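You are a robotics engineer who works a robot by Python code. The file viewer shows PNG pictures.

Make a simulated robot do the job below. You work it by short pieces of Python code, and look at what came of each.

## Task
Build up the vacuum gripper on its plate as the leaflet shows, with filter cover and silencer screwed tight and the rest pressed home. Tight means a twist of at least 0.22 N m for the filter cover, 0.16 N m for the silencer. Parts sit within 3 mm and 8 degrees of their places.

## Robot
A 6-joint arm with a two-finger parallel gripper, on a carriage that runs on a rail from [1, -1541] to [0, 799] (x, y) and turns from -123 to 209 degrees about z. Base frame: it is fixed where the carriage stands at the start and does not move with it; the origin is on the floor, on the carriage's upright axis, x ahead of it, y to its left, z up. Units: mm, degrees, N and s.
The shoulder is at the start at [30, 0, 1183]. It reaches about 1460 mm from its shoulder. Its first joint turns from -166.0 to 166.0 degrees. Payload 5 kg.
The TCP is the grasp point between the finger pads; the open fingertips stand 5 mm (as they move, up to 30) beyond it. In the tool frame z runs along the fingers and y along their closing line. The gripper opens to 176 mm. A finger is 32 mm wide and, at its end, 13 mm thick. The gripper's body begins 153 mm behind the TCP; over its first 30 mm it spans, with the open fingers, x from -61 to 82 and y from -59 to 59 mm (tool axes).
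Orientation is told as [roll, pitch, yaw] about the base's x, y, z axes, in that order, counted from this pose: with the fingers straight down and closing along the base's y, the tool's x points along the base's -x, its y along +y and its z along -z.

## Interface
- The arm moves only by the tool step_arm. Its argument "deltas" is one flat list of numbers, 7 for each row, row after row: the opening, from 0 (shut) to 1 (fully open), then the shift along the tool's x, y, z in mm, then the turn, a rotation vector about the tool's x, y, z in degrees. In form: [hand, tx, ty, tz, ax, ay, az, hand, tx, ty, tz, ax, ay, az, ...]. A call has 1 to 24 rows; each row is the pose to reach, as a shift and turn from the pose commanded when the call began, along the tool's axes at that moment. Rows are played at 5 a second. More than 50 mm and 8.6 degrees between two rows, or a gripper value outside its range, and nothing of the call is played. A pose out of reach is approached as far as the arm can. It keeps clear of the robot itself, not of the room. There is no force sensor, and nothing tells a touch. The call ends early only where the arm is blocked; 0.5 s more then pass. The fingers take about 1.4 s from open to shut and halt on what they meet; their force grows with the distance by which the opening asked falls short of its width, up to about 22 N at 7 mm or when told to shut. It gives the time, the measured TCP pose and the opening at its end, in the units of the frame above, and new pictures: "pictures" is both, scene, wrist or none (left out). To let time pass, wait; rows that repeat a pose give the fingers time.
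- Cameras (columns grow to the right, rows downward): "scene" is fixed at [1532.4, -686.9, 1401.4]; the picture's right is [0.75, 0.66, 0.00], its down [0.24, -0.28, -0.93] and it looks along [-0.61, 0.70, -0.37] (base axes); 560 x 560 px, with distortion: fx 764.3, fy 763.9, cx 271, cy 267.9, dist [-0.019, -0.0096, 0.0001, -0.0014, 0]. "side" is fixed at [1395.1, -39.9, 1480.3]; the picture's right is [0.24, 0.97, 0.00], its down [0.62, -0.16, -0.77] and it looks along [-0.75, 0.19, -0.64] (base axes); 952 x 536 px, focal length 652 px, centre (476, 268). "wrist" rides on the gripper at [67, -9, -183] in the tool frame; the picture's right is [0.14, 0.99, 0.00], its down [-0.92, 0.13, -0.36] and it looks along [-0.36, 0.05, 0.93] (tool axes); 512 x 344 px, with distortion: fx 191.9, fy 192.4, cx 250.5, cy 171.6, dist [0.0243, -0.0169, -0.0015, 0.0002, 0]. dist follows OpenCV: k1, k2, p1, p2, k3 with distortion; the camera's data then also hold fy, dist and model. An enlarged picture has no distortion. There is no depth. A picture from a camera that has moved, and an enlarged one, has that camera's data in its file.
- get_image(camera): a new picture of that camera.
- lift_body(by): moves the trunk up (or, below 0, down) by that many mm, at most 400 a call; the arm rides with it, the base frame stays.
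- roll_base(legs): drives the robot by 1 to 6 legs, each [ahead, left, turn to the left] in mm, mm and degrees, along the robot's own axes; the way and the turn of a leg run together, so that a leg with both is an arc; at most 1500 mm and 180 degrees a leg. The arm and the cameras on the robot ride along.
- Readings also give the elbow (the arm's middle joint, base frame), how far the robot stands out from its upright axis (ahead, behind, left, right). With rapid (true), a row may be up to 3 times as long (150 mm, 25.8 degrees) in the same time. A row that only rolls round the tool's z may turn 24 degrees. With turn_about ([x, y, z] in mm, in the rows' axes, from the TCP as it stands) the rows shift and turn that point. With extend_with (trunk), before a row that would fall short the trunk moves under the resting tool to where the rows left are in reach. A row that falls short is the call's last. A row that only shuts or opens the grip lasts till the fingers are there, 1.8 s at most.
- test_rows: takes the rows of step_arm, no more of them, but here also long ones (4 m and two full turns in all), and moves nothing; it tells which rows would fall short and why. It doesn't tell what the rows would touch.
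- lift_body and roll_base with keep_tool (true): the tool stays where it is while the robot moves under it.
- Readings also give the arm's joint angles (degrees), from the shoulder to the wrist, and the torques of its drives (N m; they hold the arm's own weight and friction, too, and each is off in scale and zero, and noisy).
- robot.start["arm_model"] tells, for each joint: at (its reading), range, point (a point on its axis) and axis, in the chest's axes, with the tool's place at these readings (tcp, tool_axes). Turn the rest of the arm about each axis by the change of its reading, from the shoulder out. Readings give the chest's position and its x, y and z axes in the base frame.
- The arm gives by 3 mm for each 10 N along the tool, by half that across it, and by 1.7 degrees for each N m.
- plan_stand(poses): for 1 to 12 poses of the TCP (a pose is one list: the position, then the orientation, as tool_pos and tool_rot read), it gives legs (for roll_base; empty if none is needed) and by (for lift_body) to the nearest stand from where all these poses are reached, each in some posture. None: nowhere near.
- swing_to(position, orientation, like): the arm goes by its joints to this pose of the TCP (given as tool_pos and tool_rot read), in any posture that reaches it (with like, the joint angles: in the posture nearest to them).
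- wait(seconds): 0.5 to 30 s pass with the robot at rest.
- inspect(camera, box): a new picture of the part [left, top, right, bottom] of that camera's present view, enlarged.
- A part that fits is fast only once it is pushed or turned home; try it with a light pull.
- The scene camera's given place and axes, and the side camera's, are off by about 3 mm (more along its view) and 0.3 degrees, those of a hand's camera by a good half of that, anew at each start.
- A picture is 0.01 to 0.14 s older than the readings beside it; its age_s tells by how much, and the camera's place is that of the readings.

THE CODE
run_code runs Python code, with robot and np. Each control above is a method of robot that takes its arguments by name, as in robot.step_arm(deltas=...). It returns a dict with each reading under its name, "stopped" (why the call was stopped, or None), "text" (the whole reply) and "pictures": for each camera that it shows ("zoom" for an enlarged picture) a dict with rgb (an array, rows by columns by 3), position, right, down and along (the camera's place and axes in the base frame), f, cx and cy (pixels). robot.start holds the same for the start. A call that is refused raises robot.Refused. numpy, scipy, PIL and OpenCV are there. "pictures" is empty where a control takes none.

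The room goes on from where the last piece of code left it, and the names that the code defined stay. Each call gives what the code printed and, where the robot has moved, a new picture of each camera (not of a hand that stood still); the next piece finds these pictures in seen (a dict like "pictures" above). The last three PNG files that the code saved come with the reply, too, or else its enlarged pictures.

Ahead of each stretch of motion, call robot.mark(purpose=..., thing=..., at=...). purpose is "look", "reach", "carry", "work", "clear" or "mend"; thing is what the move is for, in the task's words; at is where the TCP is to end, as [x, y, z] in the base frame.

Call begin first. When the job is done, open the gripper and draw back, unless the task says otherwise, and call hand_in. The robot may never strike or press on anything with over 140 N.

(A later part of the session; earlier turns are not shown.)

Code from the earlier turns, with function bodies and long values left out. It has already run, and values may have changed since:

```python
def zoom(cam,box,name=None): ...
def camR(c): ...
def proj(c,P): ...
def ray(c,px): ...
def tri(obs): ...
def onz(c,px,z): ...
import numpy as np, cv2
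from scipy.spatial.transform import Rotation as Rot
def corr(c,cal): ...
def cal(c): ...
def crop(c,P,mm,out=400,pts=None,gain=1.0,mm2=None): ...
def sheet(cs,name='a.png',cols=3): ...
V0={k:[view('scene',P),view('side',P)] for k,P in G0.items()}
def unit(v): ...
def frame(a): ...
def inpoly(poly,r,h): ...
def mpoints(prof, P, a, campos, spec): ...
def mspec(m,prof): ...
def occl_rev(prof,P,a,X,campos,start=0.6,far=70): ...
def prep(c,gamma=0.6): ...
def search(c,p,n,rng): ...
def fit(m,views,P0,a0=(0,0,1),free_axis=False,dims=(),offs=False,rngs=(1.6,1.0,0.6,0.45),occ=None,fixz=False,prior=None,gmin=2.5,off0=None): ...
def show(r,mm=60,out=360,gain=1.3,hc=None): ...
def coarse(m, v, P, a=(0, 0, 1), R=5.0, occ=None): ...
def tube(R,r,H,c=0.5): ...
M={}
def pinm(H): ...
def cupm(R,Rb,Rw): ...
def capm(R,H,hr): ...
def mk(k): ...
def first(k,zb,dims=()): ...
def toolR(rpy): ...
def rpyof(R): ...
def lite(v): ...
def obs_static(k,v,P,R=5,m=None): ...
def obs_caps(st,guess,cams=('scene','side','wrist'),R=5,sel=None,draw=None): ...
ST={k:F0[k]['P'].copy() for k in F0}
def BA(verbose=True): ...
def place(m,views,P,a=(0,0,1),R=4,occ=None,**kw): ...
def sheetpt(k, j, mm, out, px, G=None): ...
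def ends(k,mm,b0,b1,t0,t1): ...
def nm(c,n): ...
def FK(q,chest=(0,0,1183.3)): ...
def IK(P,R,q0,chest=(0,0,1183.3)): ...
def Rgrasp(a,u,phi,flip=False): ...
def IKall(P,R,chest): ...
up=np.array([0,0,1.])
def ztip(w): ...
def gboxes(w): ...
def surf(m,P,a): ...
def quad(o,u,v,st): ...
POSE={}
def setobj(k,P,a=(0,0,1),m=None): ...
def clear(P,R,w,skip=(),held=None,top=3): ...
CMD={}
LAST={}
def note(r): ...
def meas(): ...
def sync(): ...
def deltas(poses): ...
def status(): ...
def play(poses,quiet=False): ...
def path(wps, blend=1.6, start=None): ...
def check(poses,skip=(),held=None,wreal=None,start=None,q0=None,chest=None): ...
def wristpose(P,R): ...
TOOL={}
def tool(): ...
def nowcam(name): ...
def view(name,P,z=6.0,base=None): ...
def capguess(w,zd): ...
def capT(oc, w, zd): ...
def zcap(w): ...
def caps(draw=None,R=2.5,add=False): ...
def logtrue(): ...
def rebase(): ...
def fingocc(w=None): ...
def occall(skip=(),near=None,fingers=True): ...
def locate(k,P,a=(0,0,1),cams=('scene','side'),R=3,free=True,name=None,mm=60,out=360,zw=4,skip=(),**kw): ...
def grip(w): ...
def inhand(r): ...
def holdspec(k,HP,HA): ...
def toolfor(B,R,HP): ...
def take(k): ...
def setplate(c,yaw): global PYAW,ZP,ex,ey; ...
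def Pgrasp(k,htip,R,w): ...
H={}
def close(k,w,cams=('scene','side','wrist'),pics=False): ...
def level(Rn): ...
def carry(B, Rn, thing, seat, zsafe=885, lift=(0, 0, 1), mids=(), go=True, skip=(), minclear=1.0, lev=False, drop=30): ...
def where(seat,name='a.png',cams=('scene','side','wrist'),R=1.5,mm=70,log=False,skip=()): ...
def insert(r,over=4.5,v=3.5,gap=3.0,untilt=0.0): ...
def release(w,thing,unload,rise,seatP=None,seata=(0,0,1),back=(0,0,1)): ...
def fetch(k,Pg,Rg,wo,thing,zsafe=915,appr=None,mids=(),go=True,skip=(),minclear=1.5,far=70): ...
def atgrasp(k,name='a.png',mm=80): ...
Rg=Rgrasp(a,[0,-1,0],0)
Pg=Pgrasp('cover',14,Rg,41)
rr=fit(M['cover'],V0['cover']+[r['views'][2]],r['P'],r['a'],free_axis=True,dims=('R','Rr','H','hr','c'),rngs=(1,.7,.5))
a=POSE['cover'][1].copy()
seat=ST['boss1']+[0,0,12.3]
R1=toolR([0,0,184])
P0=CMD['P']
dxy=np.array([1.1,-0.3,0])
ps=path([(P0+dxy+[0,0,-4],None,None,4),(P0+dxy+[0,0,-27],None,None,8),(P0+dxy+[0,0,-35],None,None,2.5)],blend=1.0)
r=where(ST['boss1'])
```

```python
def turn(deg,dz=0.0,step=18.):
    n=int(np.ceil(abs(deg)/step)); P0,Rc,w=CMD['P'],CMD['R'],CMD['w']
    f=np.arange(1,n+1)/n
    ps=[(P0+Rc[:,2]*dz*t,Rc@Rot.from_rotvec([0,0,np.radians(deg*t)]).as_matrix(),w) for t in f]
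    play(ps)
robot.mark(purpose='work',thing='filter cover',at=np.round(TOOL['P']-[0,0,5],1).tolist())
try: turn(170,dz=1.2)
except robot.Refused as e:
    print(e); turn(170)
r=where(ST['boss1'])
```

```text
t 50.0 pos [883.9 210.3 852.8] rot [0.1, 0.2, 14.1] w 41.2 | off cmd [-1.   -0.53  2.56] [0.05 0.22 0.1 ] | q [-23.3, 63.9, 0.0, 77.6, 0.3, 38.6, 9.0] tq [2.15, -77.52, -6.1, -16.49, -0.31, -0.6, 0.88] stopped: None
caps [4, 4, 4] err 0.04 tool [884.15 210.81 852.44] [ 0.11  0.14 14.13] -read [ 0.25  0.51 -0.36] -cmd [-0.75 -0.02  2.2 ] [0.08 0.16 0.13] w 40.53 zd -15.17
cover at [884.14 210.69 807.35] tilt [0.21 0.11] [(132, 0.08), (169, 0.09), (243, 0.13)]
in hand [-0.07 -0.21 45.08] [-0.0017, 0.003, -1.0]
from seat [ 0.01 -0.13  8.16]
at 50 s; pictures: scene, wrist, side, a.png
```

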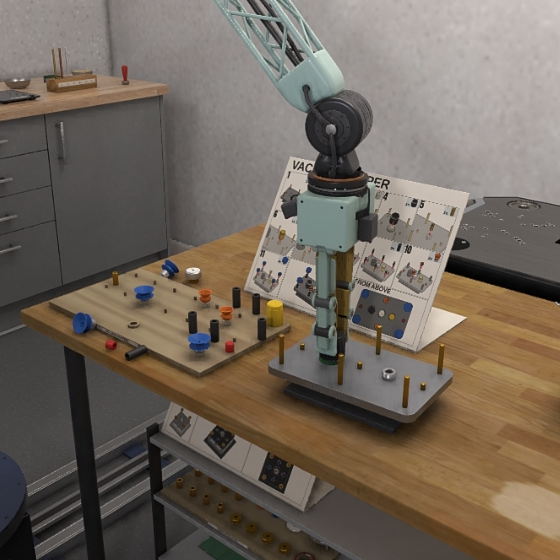

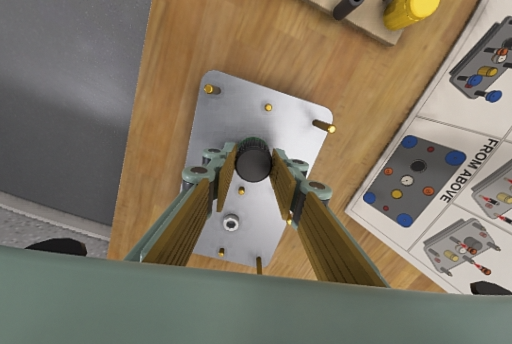

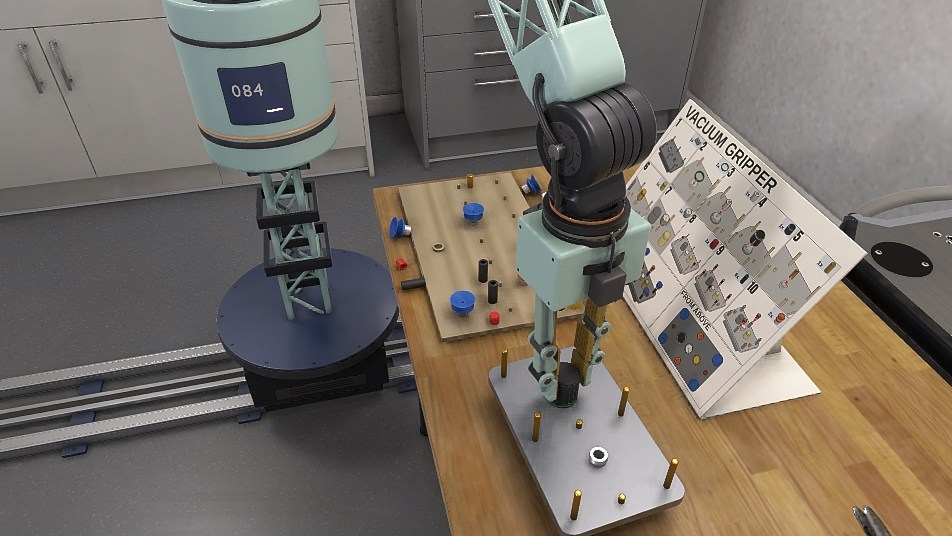

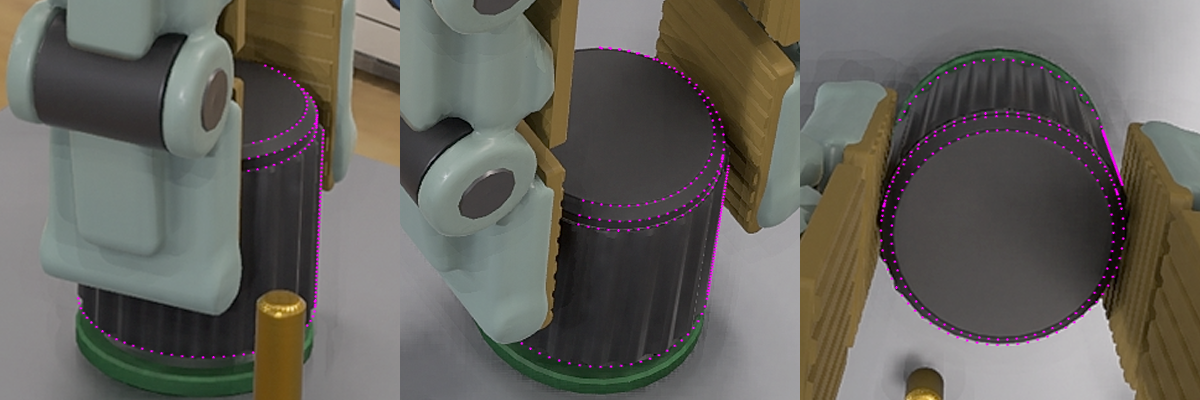

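```python
turn(158,dz=1.0); r=where(ST['boss1'])
```

```text
t 52.3 pos [884.5 211.1 850.5] rot [0.1, 0.2, -144.1] w 41.2 | off cmd [-0.4   0.27  1.26] [ 0.04 -0.22 -0.1 ] | q [-23.4, 63.9, 0.0, 77.8, -0.1, 38.2, 167.6] tq [2.0, -76.72, -7.47, -16.39, -0.4, -0.12, 0.69] stopped: None
caps [0, 4, 4] err 0.06 tool [883.59 211.07 851.31] [   0.06    0.1  -143.97] -read [-0.91 -0.03  0.81] -cmd [-1.31  0.24  2.07] [ 0.01 -0.11  0.03] w 40.58 zd -15.13
cover at [883.5  211.54 806.11] tilt [ 0.07 -0.65] [(143, 0.11), (134, 0.16), (249, 0.12)]
in hand [ 0.13 -0.48 45.2 ] [-0.004, 0.0108, -0.9999]
from seat [-0.64  0.72  6.92]
at 52 s; pictures: scene, wrist, side, a.png
```

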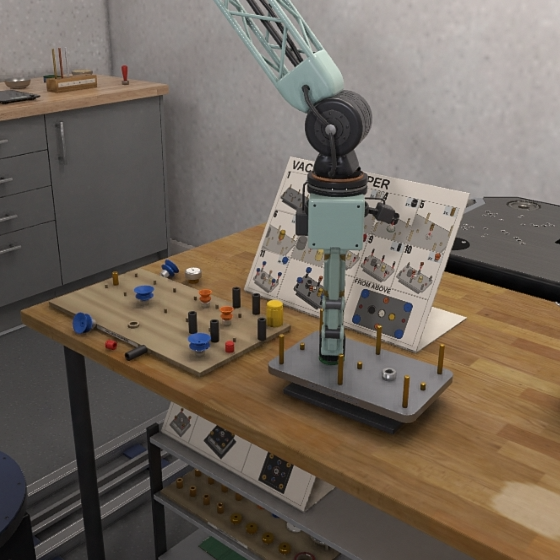

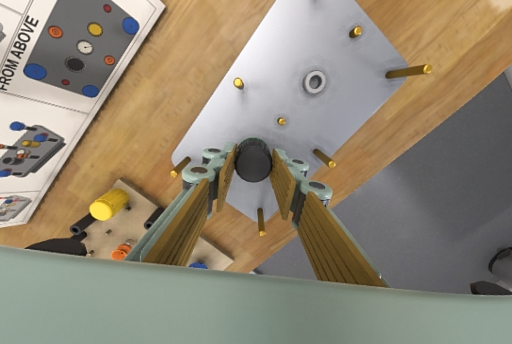

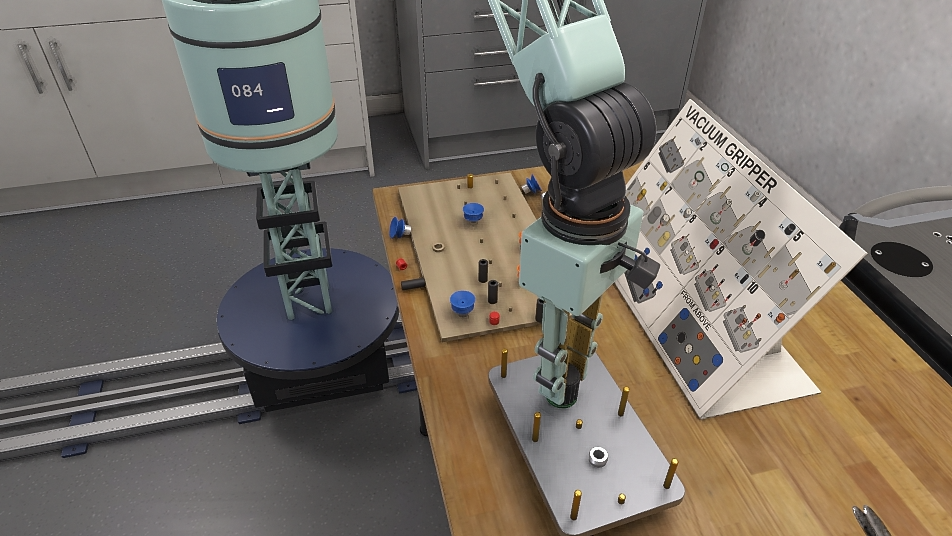

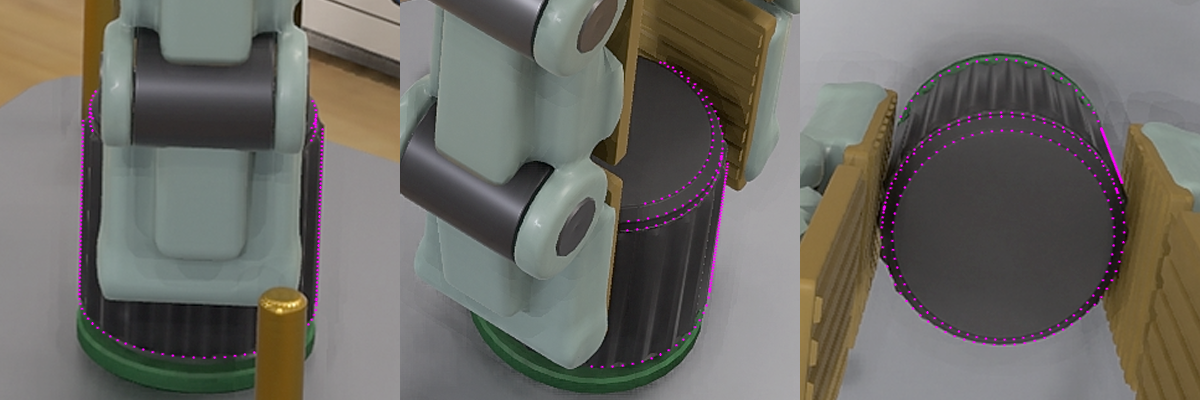

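```python
def rewind(deg,wo,wc,unload,shift=(0,0,0)):
    P0,Rc=CMD['P']+[0,0,unload]+np.array(shift),CMD['R']; n=int(np.ceil(deg/23.5))
    ps=[(P0,Rc,CMD['w']),(P0,Rc,wo)]+[(P0,Rc@Rot.from_rotvec([0,0,-np.radians(deg*t)]).as_matrix(),wo) for t in np.arange(1,n+1)/n]
    play(ps,quiet=True); grip(wc)
rewind(332,52,28,2.0,(-0.5,0,0))
r=where(ST['boss1'],name=None); H['p']=r['hp']
turn(332,dz=4.0); r=where(ST['boss1'])
```

```text
t 57.8 pos [884.9 210.6 851.5] rot [-0.3, 0.2, -172.2] w 41.0 | off cmd [ 0.5  -0.23  0.26] [ 0.32 -0.16 -0.2 ] | q [-23.3, 63.9, 0.0, 77.9, 0.3, 38.0, -164.7] tq [-0.41, -80.25, -7.19, -15.73, -0.13, 0.73, 0.71] stopped: None
caps [4, 4, 4] err 0.05 tool [884.68 210.79 851.22] [  -0.26    0.22 -172.2 ] -read [-0.22  0.19 -0.28] -cmd [ 0.27 -0.04 -0.02] [ 0.29 -0.18 -0.2 ] w 40.37 zd -15.17
cover at [884.16 210.8  806.49] tilt [-0.01  0.34] [(139, 0.06), (181, 0.1), (249, 0.14)]
in hand [-0.68  0.12 44.72] [0.0045, -0.0105, -0.9999]
from seat [ 0.03 -0.03  7.3 ]
t 62.0 pos [884.1 210.2 850.1] rot [-0.3, 0.2, -144.3] w 41.0 | off cmd [-0.3  -0.63  2.86] [ 0.36  0.01 -0.3 ] | q [-23.3, 64.0, 0.0, 77.7, 0.4, 38.1, 167.3] tq [3.11, -76.97, -7.17, -13.73, -0.57, 1.07, 0.76] stopped: None
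caps [0, 4, 4] err 0.03 tool [884.63 211.07 849.75] [  -0.2     0.19 -144.25] -read [ 0.53  0.87 -0.35] -cmd [0.22 0.25 2.51] [ 0.27 -0.04 -0.25] w 40.33 zd -15.16
cover at [884.26 210.86 804.88] tilt [-0.48 -0.04] [(141, 0.07), (130, 0.13), (247, 0.16)]
in hand [-0.57  0.12 44.86] [-0.0038, -0.0077, -1.0]
from seat [0.13 0.03 5.69]
at 62 s; pictures: scene, wrist, side, a.png
```

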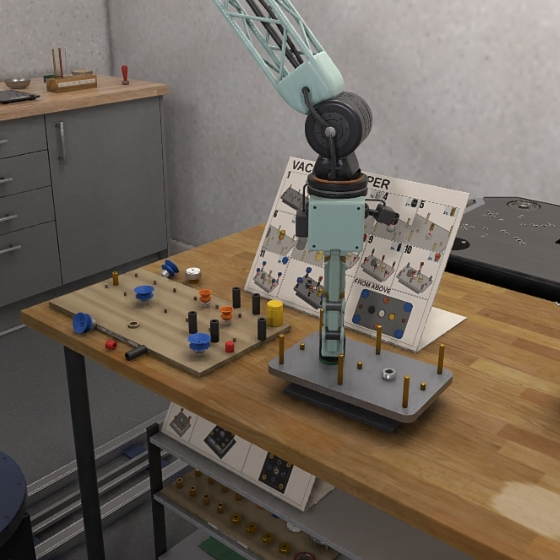

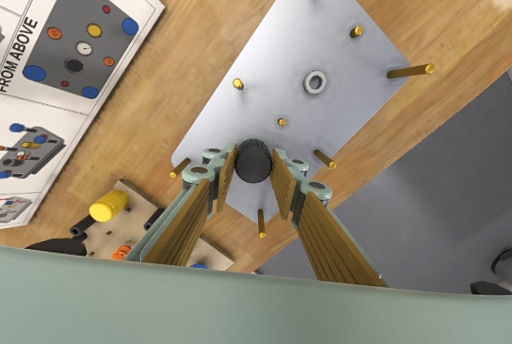

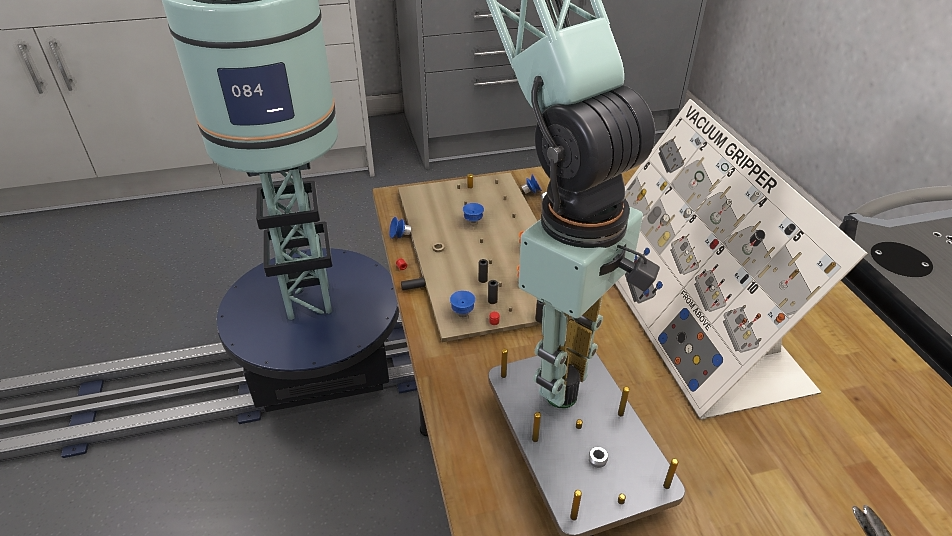

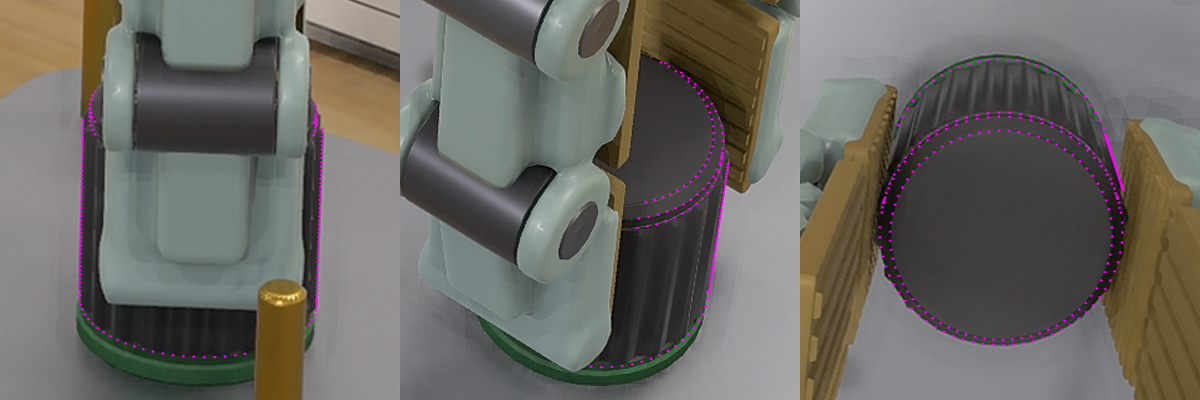

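```python
def platecheck(ks=('postE','postF','postA','postB')):
    out=[]
    for k in ks:
        vs=[view(n,ST[k]+[0,0,25]) for n in ('scene','side')]
        try:
            r=place(mk(k),vs,ST[k],R=3,occ=occall((k,))); out.append((k,(r['P']-ST[k]).round(2).tolist(),r['q'][0][0],r['q'][1][0]))
        except Exception as ex_: out.append((k,'hidden'))
    print('plate',out)
def lag():
    P,R=meas(); return np.degrees(Rot.from_matrix(CMD['R'].T@R).as_rotvec())[2]
rewind(332,52,28,2.4,(-0.2,0,0))
r=where(ST['boss1'],name=None); H['p']=r['hp']; cs=[r['pics'][2]]
for i in range(3):
    turn(332/3,dz=(2.2,0.5,0.5)[i]); r=where(ST['boss1'],name=None); cs.append(r['pics'][2]); print('lag',lag(),'tq',LAST['joint torques'][6])
    if lag()<-0.5: break
platecheck(('postE','postF')); sheet(cs,'a.png',4)
```

```text
t 67.6 pos [884.1 211.8 849.5] rot [-0.2, 0.2, -171.8] w 40.3 | off cmd [-0.1   0.97 -0.14] [ 0.23 -0.17  0.2 ] | q [-23.4, 64.0, 0.0, 77.8, 0.2, 38.0, -164.9] tq [1.29, -79.14, -6.79, -15.31, 0.15, 0.79, 0.79] stopped: None
caps [4, 4, 4] err 0.07 tool [884.32 210.87 849.44] [  -0.15    0.2  -171.85] -read [ 0.22 -0.93 -0.06] -cmd [ 0.12  0.04 -0.2 ] [ 0.18 -0.18  0.15] w 40.10 zd -15.19
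cover at [883.91 211.17 804.82] tilt [-0.11 -0.3 ] [(137, 0.12), (183, 0.11), (242, 0.14)]
in hand [-0.52 -0.24 44.62] [0.0009, 0.0022, -1.0]
from seat [-0.23  0.35  5.63]
t 69.5 pos [883.9 211.7 849. ] rot [0.1, 0.1, 76.9] w 40.3 | off cmd [-0.3   0.87  1.56] [-0.08  0.12 -0.43] | q [-23.4, 64.2, 0.0, 77.4, -0.1, 38.6, -53.4] tq [-0.33, -79.0, -6.0, -15.17, 0.49, 0.54, 0.59] stopped: None
caps [4, 0, 4] err 0.04 tool [883.92 210.91 848.92] [ 0.04  0.17 76.98] -read [ 0.02 -0.79 -0.08] -cmd [-0.28  0.08  1.48] [-0.15  0.08 -0.35] w 40.04 zd -15.14
cover at [884.25 210.96 804.62] tilt [-0.34 -0.1 ] [(153, 0.11), (101, 0.15), (243, 0.14)]
in hand [-0.25 -0.35 44.3 ] [0.006, 0.0061, -1.0]
from seat [0.12 0.13 5.43]
lag 0.4334203797941458 tq 0.59
t 71.3 pos [883.8 210.7 849.2] rot [0.3, 0.2, -33.8] w 40.3 | off cmd [-0.4  -0.13  2.26] [ 0.36  0.   -0.47] | q [-23.3, 64.1, 0.0, 77.6, 0.4, 38.2, 56.9] tq [1.35, -77.83, -6.77, -16.79, -0.18, 0.29, 0.53] stopped: None
caps [4, 4, 4] err 0.06 tool [883.89 210.91 848.62] [  0.18   0.16 -33.76] -read [ 0.09  0.21 -0.58] -cmd [-0.32  0.08  1.68] [ 0.24  0.03 -0.43] w 39.94 zd -15.20
cover at [884.22 210.57 804.28] tilt [-0.06  0.14] [(189, 0.1), (202, 0.12), (245, 0.09)]
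in hand [-0.58 -0.24 44.34] [0.0049, 0.0047, -1.0]
from seat [ 0.08 -0.25  5.09]
lag 0.4671887254318816 tq 0.53
t 73.0 pos [883.9 210.7 848.7] rot [0.2, 0.6, -144.1] w 40.3 | off cmd [-0.3  -0.13  2.26] [ 0.19 -0.6  -0.1 ] | q [-23.4, 64.0, 0.0, 78.2, -0.1, 37.2, 167.7] tq [0.09, -75.72, -6.95, -16.39, 0.04, 2.09, 0.62] stopped: None
caps [0, 4, 4] err 0.06 tool [884.04 210.95 848.04] [   0.16    0.47 -144.06] -read [ 0.14  0.25 -0.66] -cmd [-0.16  0.12  1.6 ] [ 0.15 -0.47 -0.06] w 40.03 zd -15.14
cover at [883.92 211.12 803.44] tilt [-0.12 -0.46] [(143, 0.12), (130, 0.11), (246, 0.09)]
in hand [-0.36 -0.34 44.59] [0.0017, 0.008, -1.0]
from seat [-0.22  0.3   4.25]
lag 0.10104618216133342 tq 0.62
plate [('postE', [0.06, 0.0, 0.28], 176, 183), ('postF', [-0.06, -0.13, 0.13], 174, 184)]
at 73 s; pictures: scene, wrist, side, a.png
```

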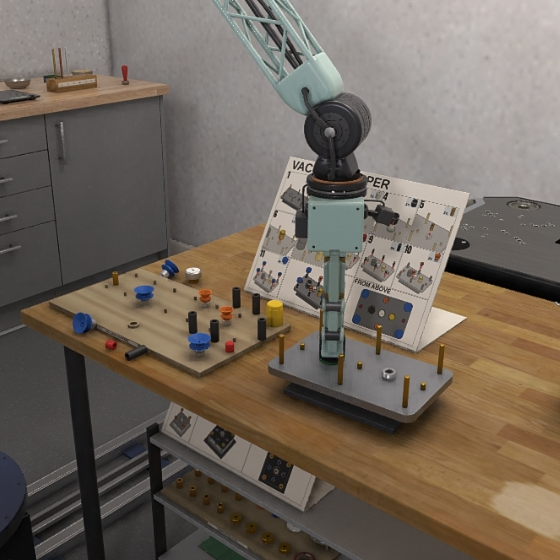

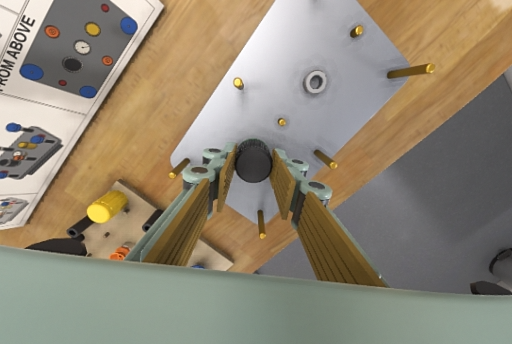

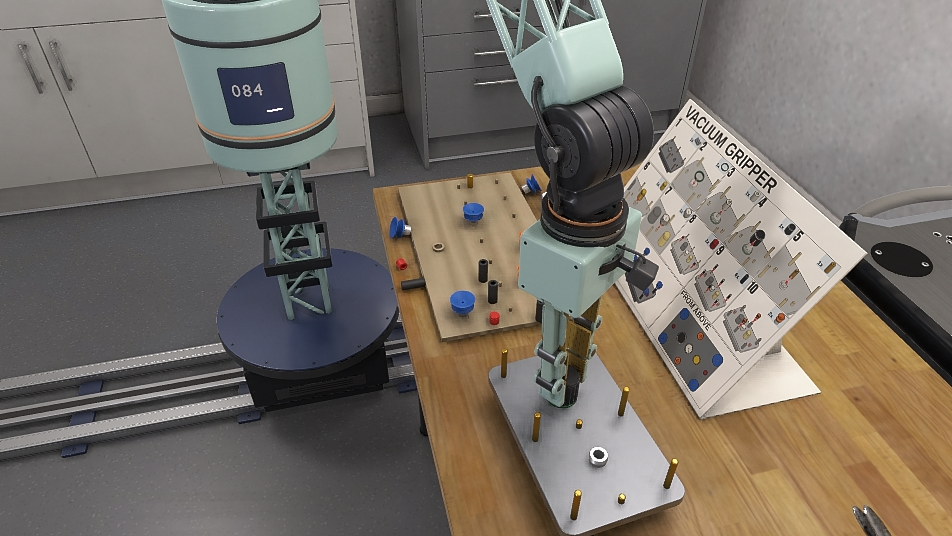

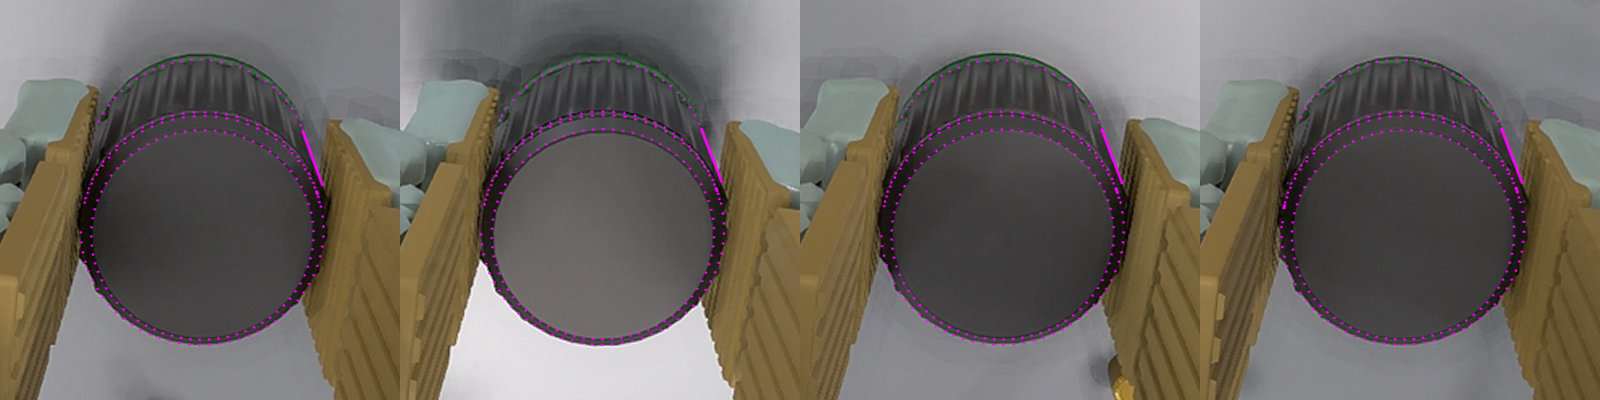

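```python
rewind(332,52,28,1.6)
r=where(ST['boss1'],name=None); H['p']=r['hp']; cs=[r['pics'][2]]
for i,(dg,dz) in enumerate(((110,1.5),(45,.2),(45,.2),(45,.1),(45,.1),(42,.1))):
    turn(dg,dz=dz,step=18 if i==0 else 12); P,R=caps(); print('lag',lag(),'tq',LAST['joint torques'][6],'z',P[2])
    Q=P+R@[0,0,25]; cs.append(crop(view('wrist',Q,4),Q,60,400,gain=1.6))
    if lag()<-0.35 or abs(LAST['joint torques'][6]-0.72)>0.28: break
r=where(ST['boss1'],name='b.png')
platecheck(('postE','postF')); sheet(cs,'a.png',4)
```

```text
t 78.7 pos [885.8 210.3 849.1] rot [-0.1, 0.1, -172.0] w 39.8 | off cmd [ 1.6  -0.53  1.06] [ 0.11 -0.09  0.  ] | q [-23.4, 64.1, 0.0, 77.5, 0.0, 38.3, -164.6] tq [0.62, -78.53, -6.42, -16.06, 0.15, 0.55, 0.82] stopped: None
caps [4, 4, 4] err 0.09 tool [884.29 210.92 848.85] [   0.03   -0.   -171.99] -read [-1.51  0.62 -0.25] -cmd [0.08 0.09 0.82] [-0.03 -0.    0.01] w 39.61 zd -15.20
cover at [884.22 210.79 803.67] tilt [-0.16  0.32] [(142, 0.07), (179, 0.09), (239, 0.18)]
in hand [-0.08  0.09 45.19] [-0.002, -0.0053, -1.0]
from seat [ 0.09 -0.03  4.48]
t 80.5 pos [885.6 209.8 848.7] rot [0.0, 0.0, 78.4] w 40.5 | off cmd [ 1.4  -1.03  2.16] [0.  0.  0.4] | q [-23.4, 64.1, 0.0, 77.6, 0.1, 38.3, -55.2] tq [0.5, -77.42, -6.56, -15.14, 0.5, 0.3, 1.15] stopped: None
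caps [4, 0, 4] err 0.03 tool [884.76 209.54 849.13] [-0.02  0.   78.45] -read [-0.84 -0.26  0.43] -cmd [ 0.56 -1.29  2.59] [-0.01 -0.02  0.45] w 40.04 zd -15.13
lag -0.39999999999999036 tq 1.15 z 849.1295020351138
caps [4, 0, 4] err 0.03 tool [884.75 209.55 849.12] [-0.02  0.   78.45] -read [-0.85 -0.25  0.42] -cmd [ 0.55 -1.27  2.58] [-0.01 -0.02  0.45] w 40.04 zd -15.13
cover at [884.64 209.91 803.94] tilt [0.4  0.18] [(154, 0.1), (68, 0.16), (250, 0.17)]
in hand [-0.33  0.2  45.18] [-0.0044, -0.0065, -1.0]
from seat [ 0.51 -0.91  4.75]
plate [('postE', [0.06, 0.0, 0.27], 176, 183), ('postF', [-0.06, -0.13, 0.14], 174, 184)]
at 81 s; pictures: scene, wrist, side, b.png, a.png
```

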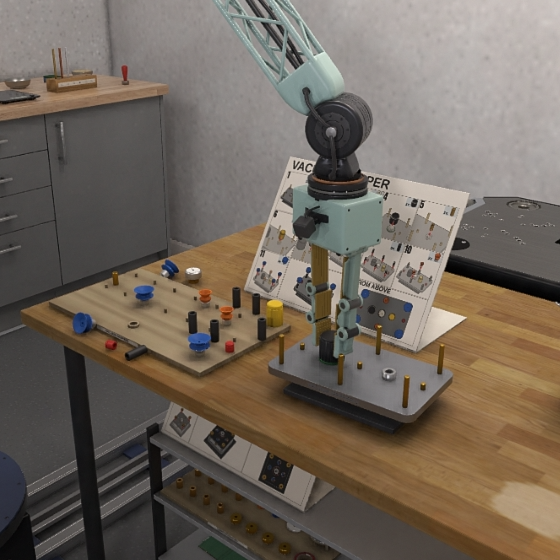

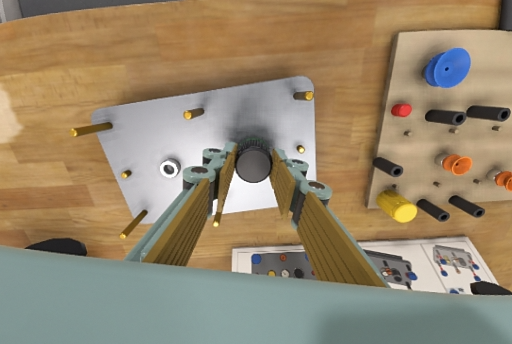

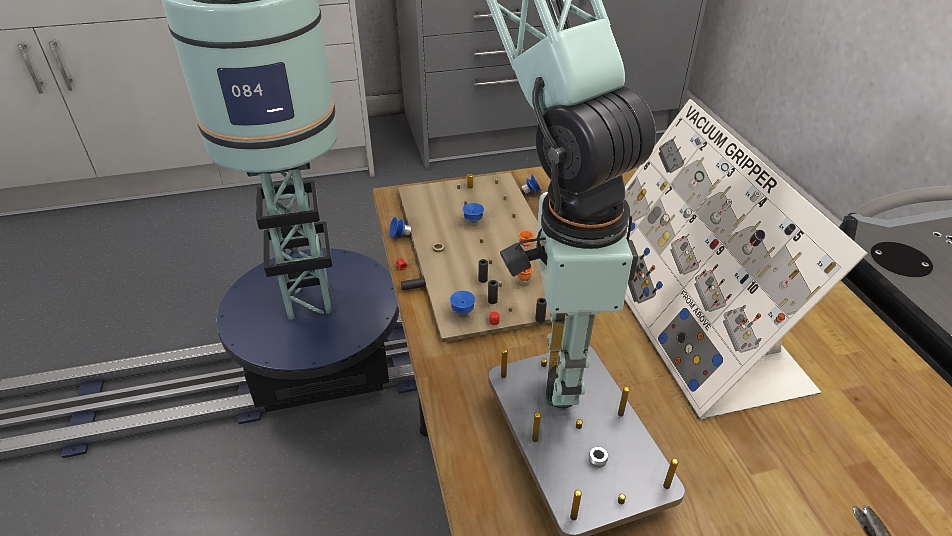

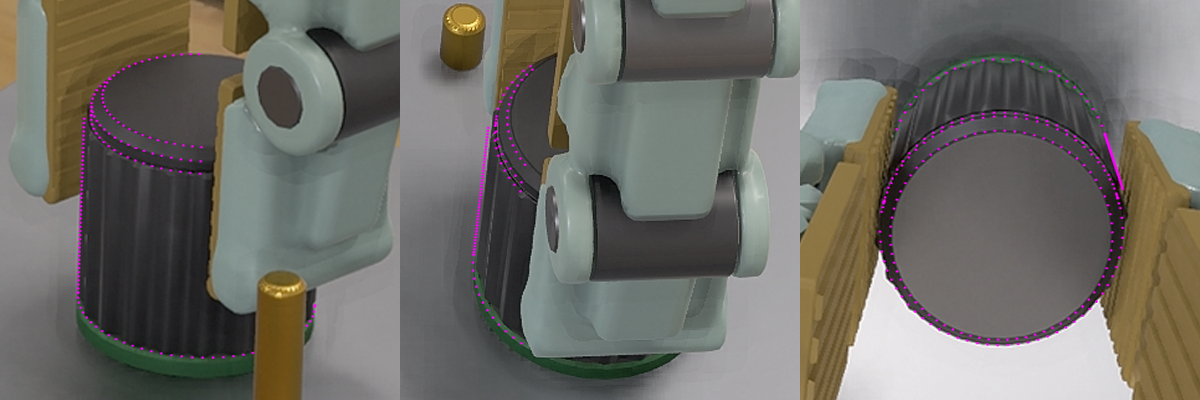

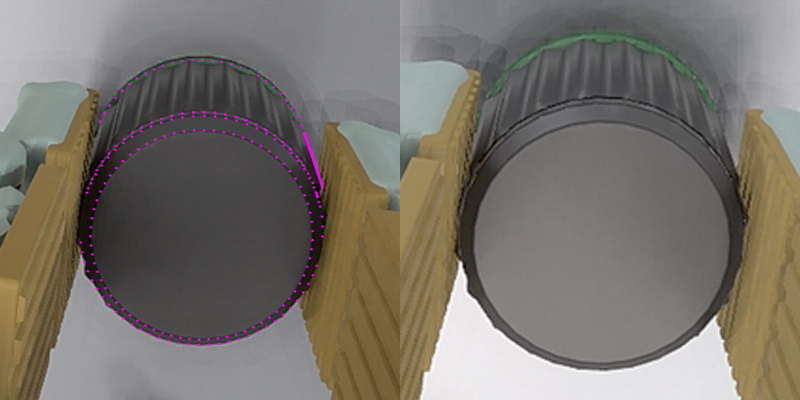

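```python
Q=ST['boss1']+[0,0,22]
v1=view('scene',Q); turn(9,step=4.5); print('lag',lag(),'tq',LAST['joint torques'][6]); v2=view('scene',Q)
def unwrap(v,P,Rr,h0,h1,half=70):
    c=cal(v); az=np.arctan2(*(c['position']-P)[1::-1]); th=az+np.radians(np.arange(-half,half,0.25)); hs=np.arange(h1,h0,-0.15)
    X=P+np.stack(np.broadcast_arrays(Rr*np.cos(th)[None],Rr*np.sin(th)[None],hs[:,None]),-1); q=proj(c,X).astype(np.float32)
    im=cv2.remap(v['rgb'],q[...,0],q[...,1],cv2.INTER_CUBIC); return (255*(im/255.)**0.55).astype(np.uint8)
sheet([unwrap(v,ST['boss1'],20.5,2,38) for v in (v1,v2)],'a.png',1)
```

```text
t 81.4 pos [882.6 209.8 848. ] rot [-0.1, 0.0, 69.3] w 41.3 | off cmd [-1.6  -1.03  1.46] [-0.04 -0.09  0.3 ] | q [-23.4, 64.1, 0.0, 77.7, 0.0, 38.1, -46.0] tq [-0.16, -78.27, -6.29, -15.2, 0.77, 0.6, 1.1] stopped: None
lag -0.29999992384554786 tq 1.1
at 81 s; pictures: scene, wrist, side, a.png
```

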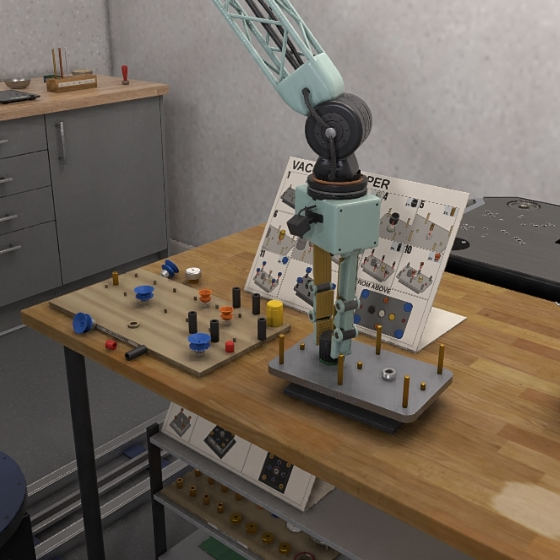

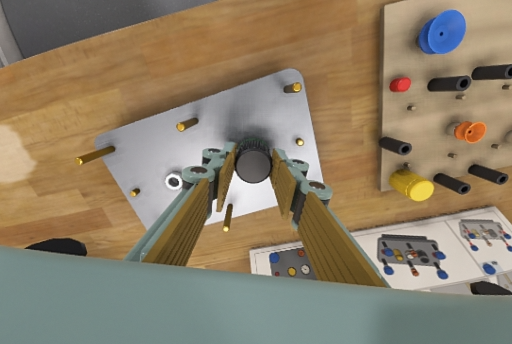

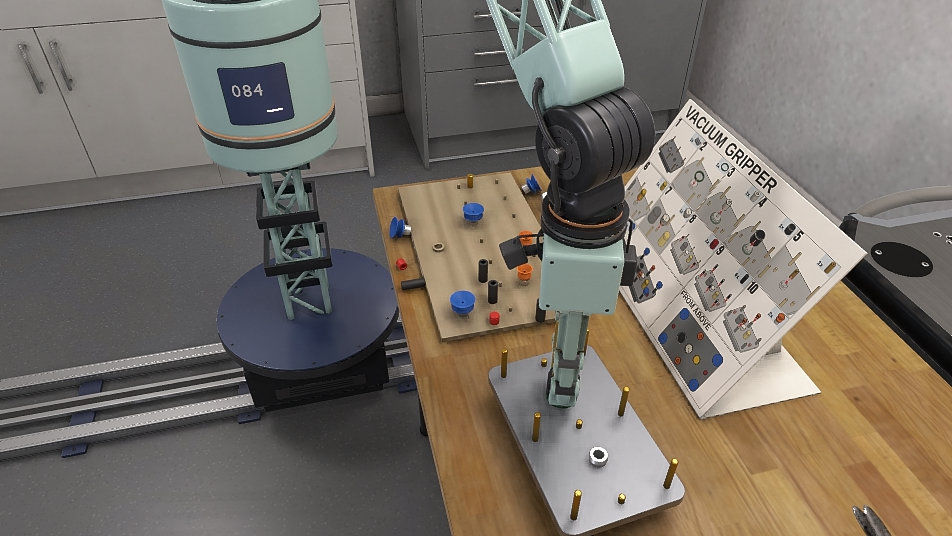

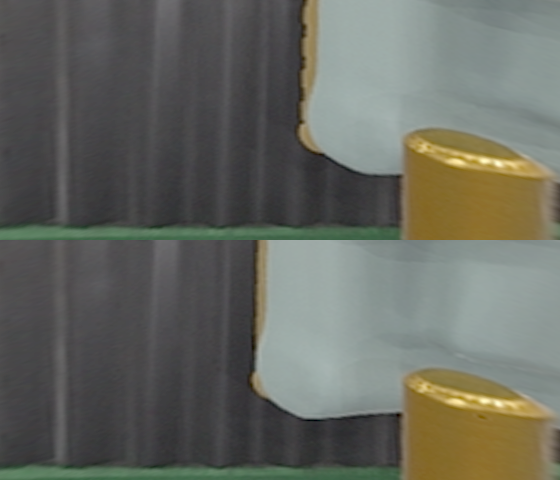

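```python
take('white')
release(54,'filter cover',1.8,42,seatP=ST['boss1']+[0,0,4])
r=locate('cover',ST['boss1']+[0,0,4],R=1,name='b.png',out=300,skip=('boss1','ring')); print(r['P']-ST['boss1'])
rebase()
Rg=toolR([0,0,5]); Pg=Pgrasp('brass',15,Rg,12)
fetch('brass',Pg,Rg,24,'brass nozzle',skip=('cover',)); atgrasp('brass',mm=60)
```

```text
t 83.1 pos [883.3 209.5 892.1] rot [-0.1, -0.1, 69.1] w 54.3 | off cmd [-0.9  -1.33  1.76] [ 0.06 -0.13  0.1 ] | q [-23.4, 61.2, 0.0, 78.5, 0.0, 40.2, -45.5] tq [-1.44, -79.17, -7.03, -16.99, 0.25, 0.31, 0.77] stopped: None
cover at [884.06 210.93 803.29] tilt [-0.07 -0.13] [(260, 0.1), (182, 0.07)]
[-0.08  0.11  4.1 ]
rebase [ 0.02 -0.03  0.11 -0.06  0.03 -0.07] left [-0.71  0.17 -0.05]
20 rows; q min [-55.  45.  79.  -0. -17. -45.] max [-23.  61. 142.   0.  41.  50.] step [4. 3. 6. 0. 4. 9.]  
  clear [(5.7, 'peg0', 'finger', 19), (14.7, 'tray', 'finger', 19), (26.4, 'table', 'finger', 19), (27.8, 'peg1', 'finger', 19), (36.8, 'peg2', 'finger', 19)]
t 87.5 pos [299.2 228.  804.9] rot [0.2, 0.0, 5.0] w 24.6 | off cmd [-0.39  0.    0.04] [0.2  0.02 0.  ] | q [-55.0, 56.5, 0.0, 140.7, -0.5, -17.3, 50.6] tq [-1.87, -56.05, -6.71, 4.73, 0.32, 0.4, 0.85] stopped: None
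caps [4, 4, 4] err 0.03 tool [299.55 227.3  805.53] [ 0.17 -0.03  4.97] -read [ 0.35 -0.7   0.63] -cmd [-0.04 -0.7   0.67] [ 0.17 -0.01 -0.03] w 24.48 zd -15.90
part in tool [-0.08  0.56 44.56] [-0.001, 0.003, -1.0]
at 88 s; pictures: scene, wrist, side, b.png, a.png
```

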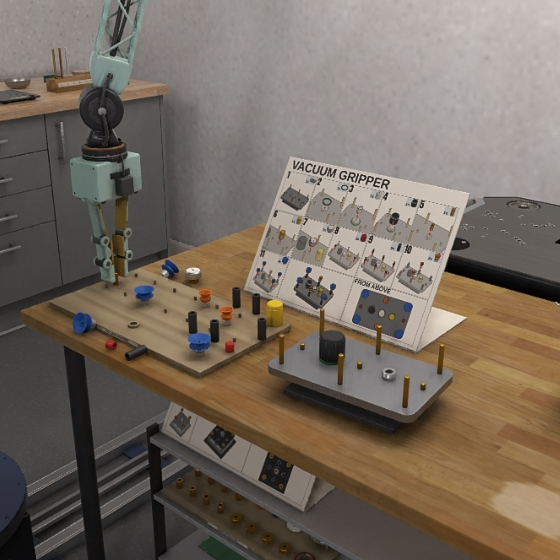

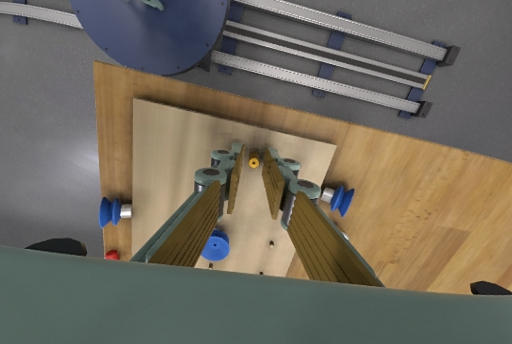

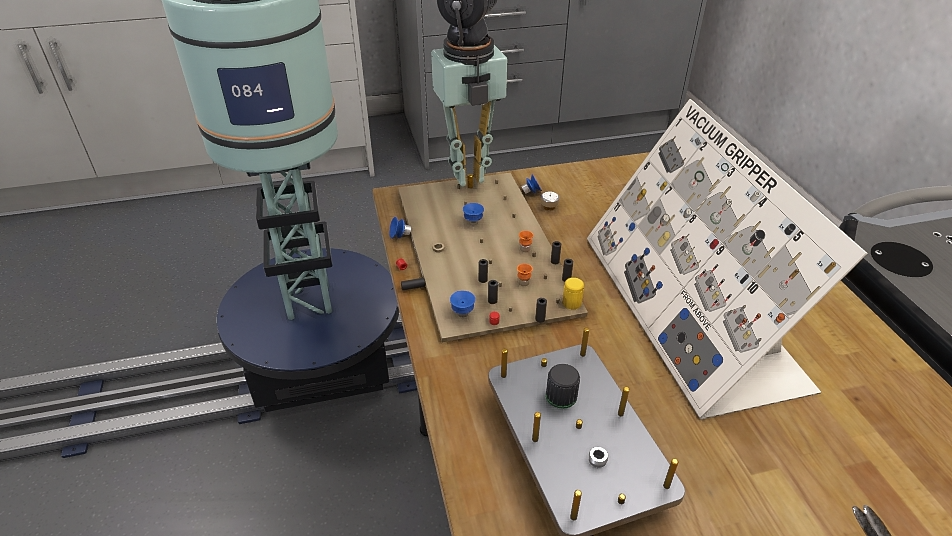

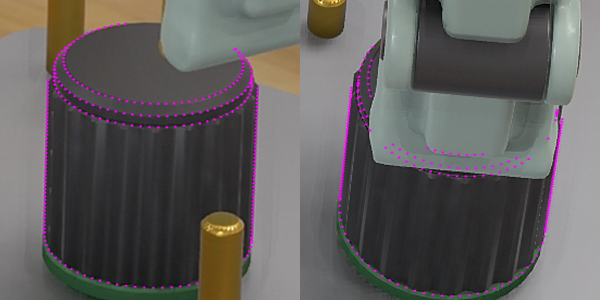

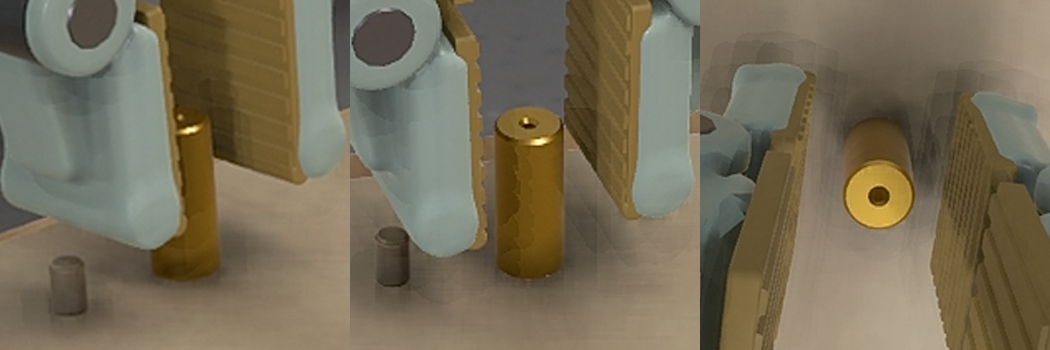

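```python
def tool():
    if TOOL.get('t')!=LAST['clock']: TOOL.clear(); TOOL['P'],TOOL['R']=meas(); TOOL['t']=LAST['clock']
    return TOOL['P'],TOOL['R']
r=close('brass',2)
seat=ST['boss2'].copy()
carry(seat+[0,0.3,15],toolR([0,0,-5]),'brass nozzle',seat)
r=where(seat,log=True,mm=55)
b=fit(M['boss2'],r['views'][:2],ST['boss2'],occ=occall(('boss2',)),rngs=(1,.7,.5)); print(b['P']-ST['boss2'],b['q'])
```

```text
t 88.3 pos [299.2 228.  804.8] rot [0.2, 0.0, 5.0] w 11.8 | off cmd [-0.39  0.   -0.06] [0.2  0.02 0.  ] | q [-55.0, 56.5, 0.0, 140.7, -0.5, -17.3, 50.6] tq [-1.99, -55.88, -6.96, 4.96, 0.36, 0.43, 0.82] stopped: None
caps [4, 4, 4] err 0.04 tool [299.6  227.35 805.44] [ 0.17 -0.1   4.98] -read [ 0.4  -0.65  0.64] -cmd [ 0.01 -0.65  0.58] [ 0.18 -0.08 -0.02] w 11.06 zd -17.08
brass at [299.58 227.46 760.95] tilt [0.53 0.21] [(36, 0.1), (62, 0.13), (56, 0.12)]
in hand [ 0.09 -0.03 44.49] [-0.0113, 0.0059, -0.9999]
23 rows; q min [-55.  42.  56.  -0. -16.  27.] max [-22.  71. 142.   1.  53.  50.] step [3. 4. 8. 1. 5. 4.]  
  clear [(4.3, 'boss2', 'held', 22), (9.1, 'tray', 'held', 0), (14.9, 'peg0', 'held', 0), (14.9, 'plate', 'held', 22), (20.8, 'table', 'held', 0)]
t 93.6 pos [989.7 219.9 859.2] rot [0.0, 0.2, -4.8] w 11.8 | off cmd [ 1.88 -0.38  0.52] [0.02 0.2  0.2 ] | q [-21.5, 71.5, 0.0, 56.0, 0.2, 52.6, 26.2] tq [-0.6, -86.68, -7.02, -19.73, 0.22, 0.34, 0.57] stopped: None
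caps [4, 4, 4] err 0.08 tool [988.   220.24 859.87] [ 0.02  0.04 -4.86] -read [-1.7   0.34  0.67] -cmd [ 0.18 -0.04  1.19] [0.02 0.03 0.14] w 11.03 zd -17.05
brass at [988.08 220.36 815.57] tilt [ 0.19 -0.07] [(30, 0.04), (38, 0.05), (50, 0.07)]
in hand [-0.1   0.11 44.31] [-0.0028, -0.0006, -1.0]
from seat [ 0.35  0.41 16.37]
[-0.34  0.32  0.35] [(140, 0.22), (100, 0.17)]
at 94 s; pictures: scene, wrist, side, a.png
```

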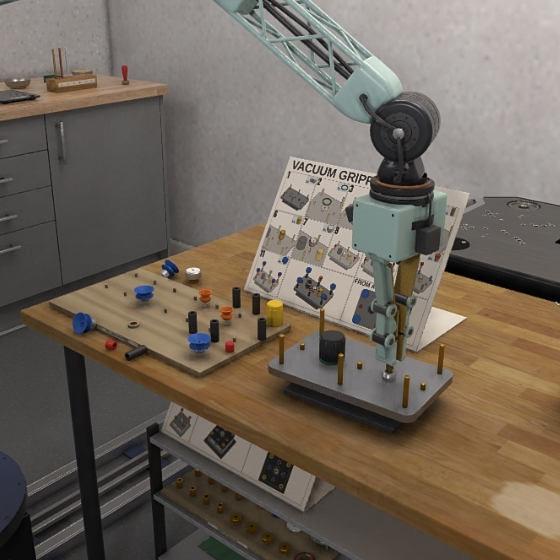

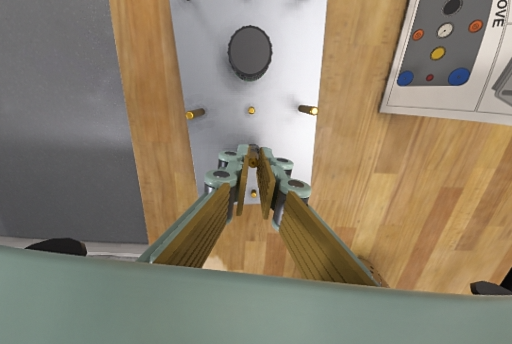

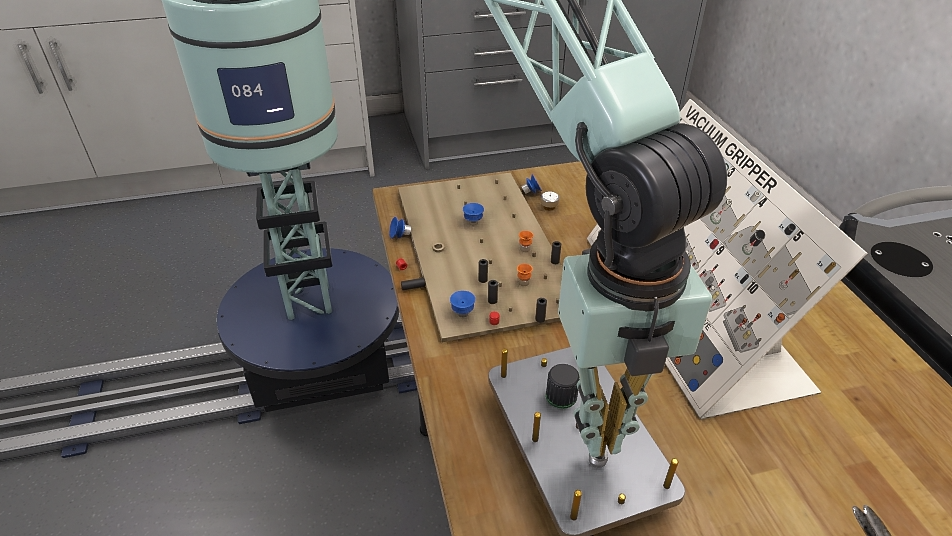

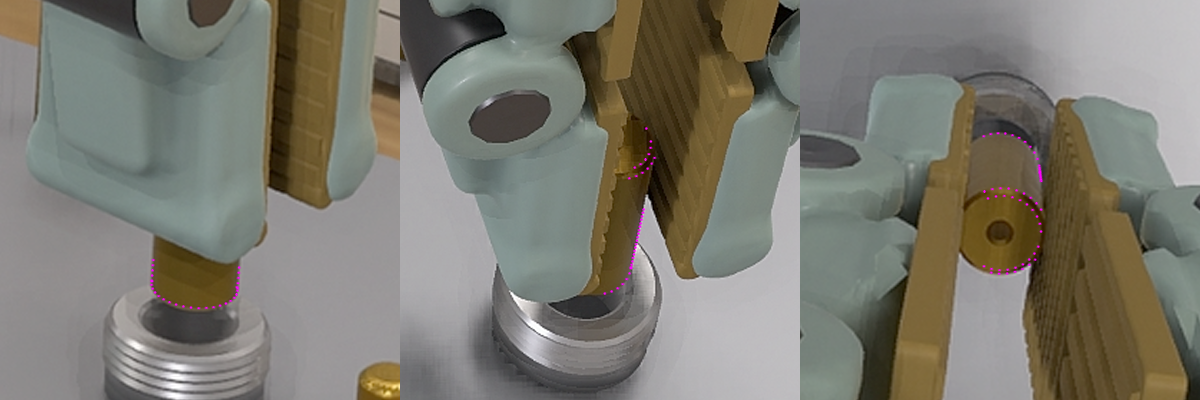

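```python
insert(r,over=4.5,v=3,gap=4); r=where(seat,mm=55)
```

```text
t 95.4 pos [989.5 219.6 843. ] rot [0.0, 0.3, -4.8] w 11.8 | off cmd [ 2.03 -0.27  5.19] [0.03 0.3  0.2 ] | q [-21.5, 72.7, 0.0, 55.3, 0.2, 52.2, 26.1] tq [-0.22, -78.45, -5.76, -14.98, 0.37, -0.31, 0.54] stopped: None
caps [4, 4, 4] err 0.11 tool [988.13 219.94 843.53] [-0.    0.2  -4.83] -read [-1.37  0.34  0.53] -cmd [0.66 0.07 5.72] [0.01 0.2  0.17] w 11.00 zd -17.06
<string>:116: RuntimeWarning: Mean of empty slice.
numpy/_core/_methods.py:136: RuntimeWarning: invalid value encountered in divide
  ret = um.true_divide(
brass at [987.53 219.87 799.28] tilt [1.5  0.42] [(0, None), (20, 0.05), (38, 0.13)]
in hand [ 0.44 -0.12 44.25] [-0.022, 0.0095, -0.9997]
from seat [-0.2  -0.09  0.08]
at 95 s; pictures: scene, wrist, side, a.png
```

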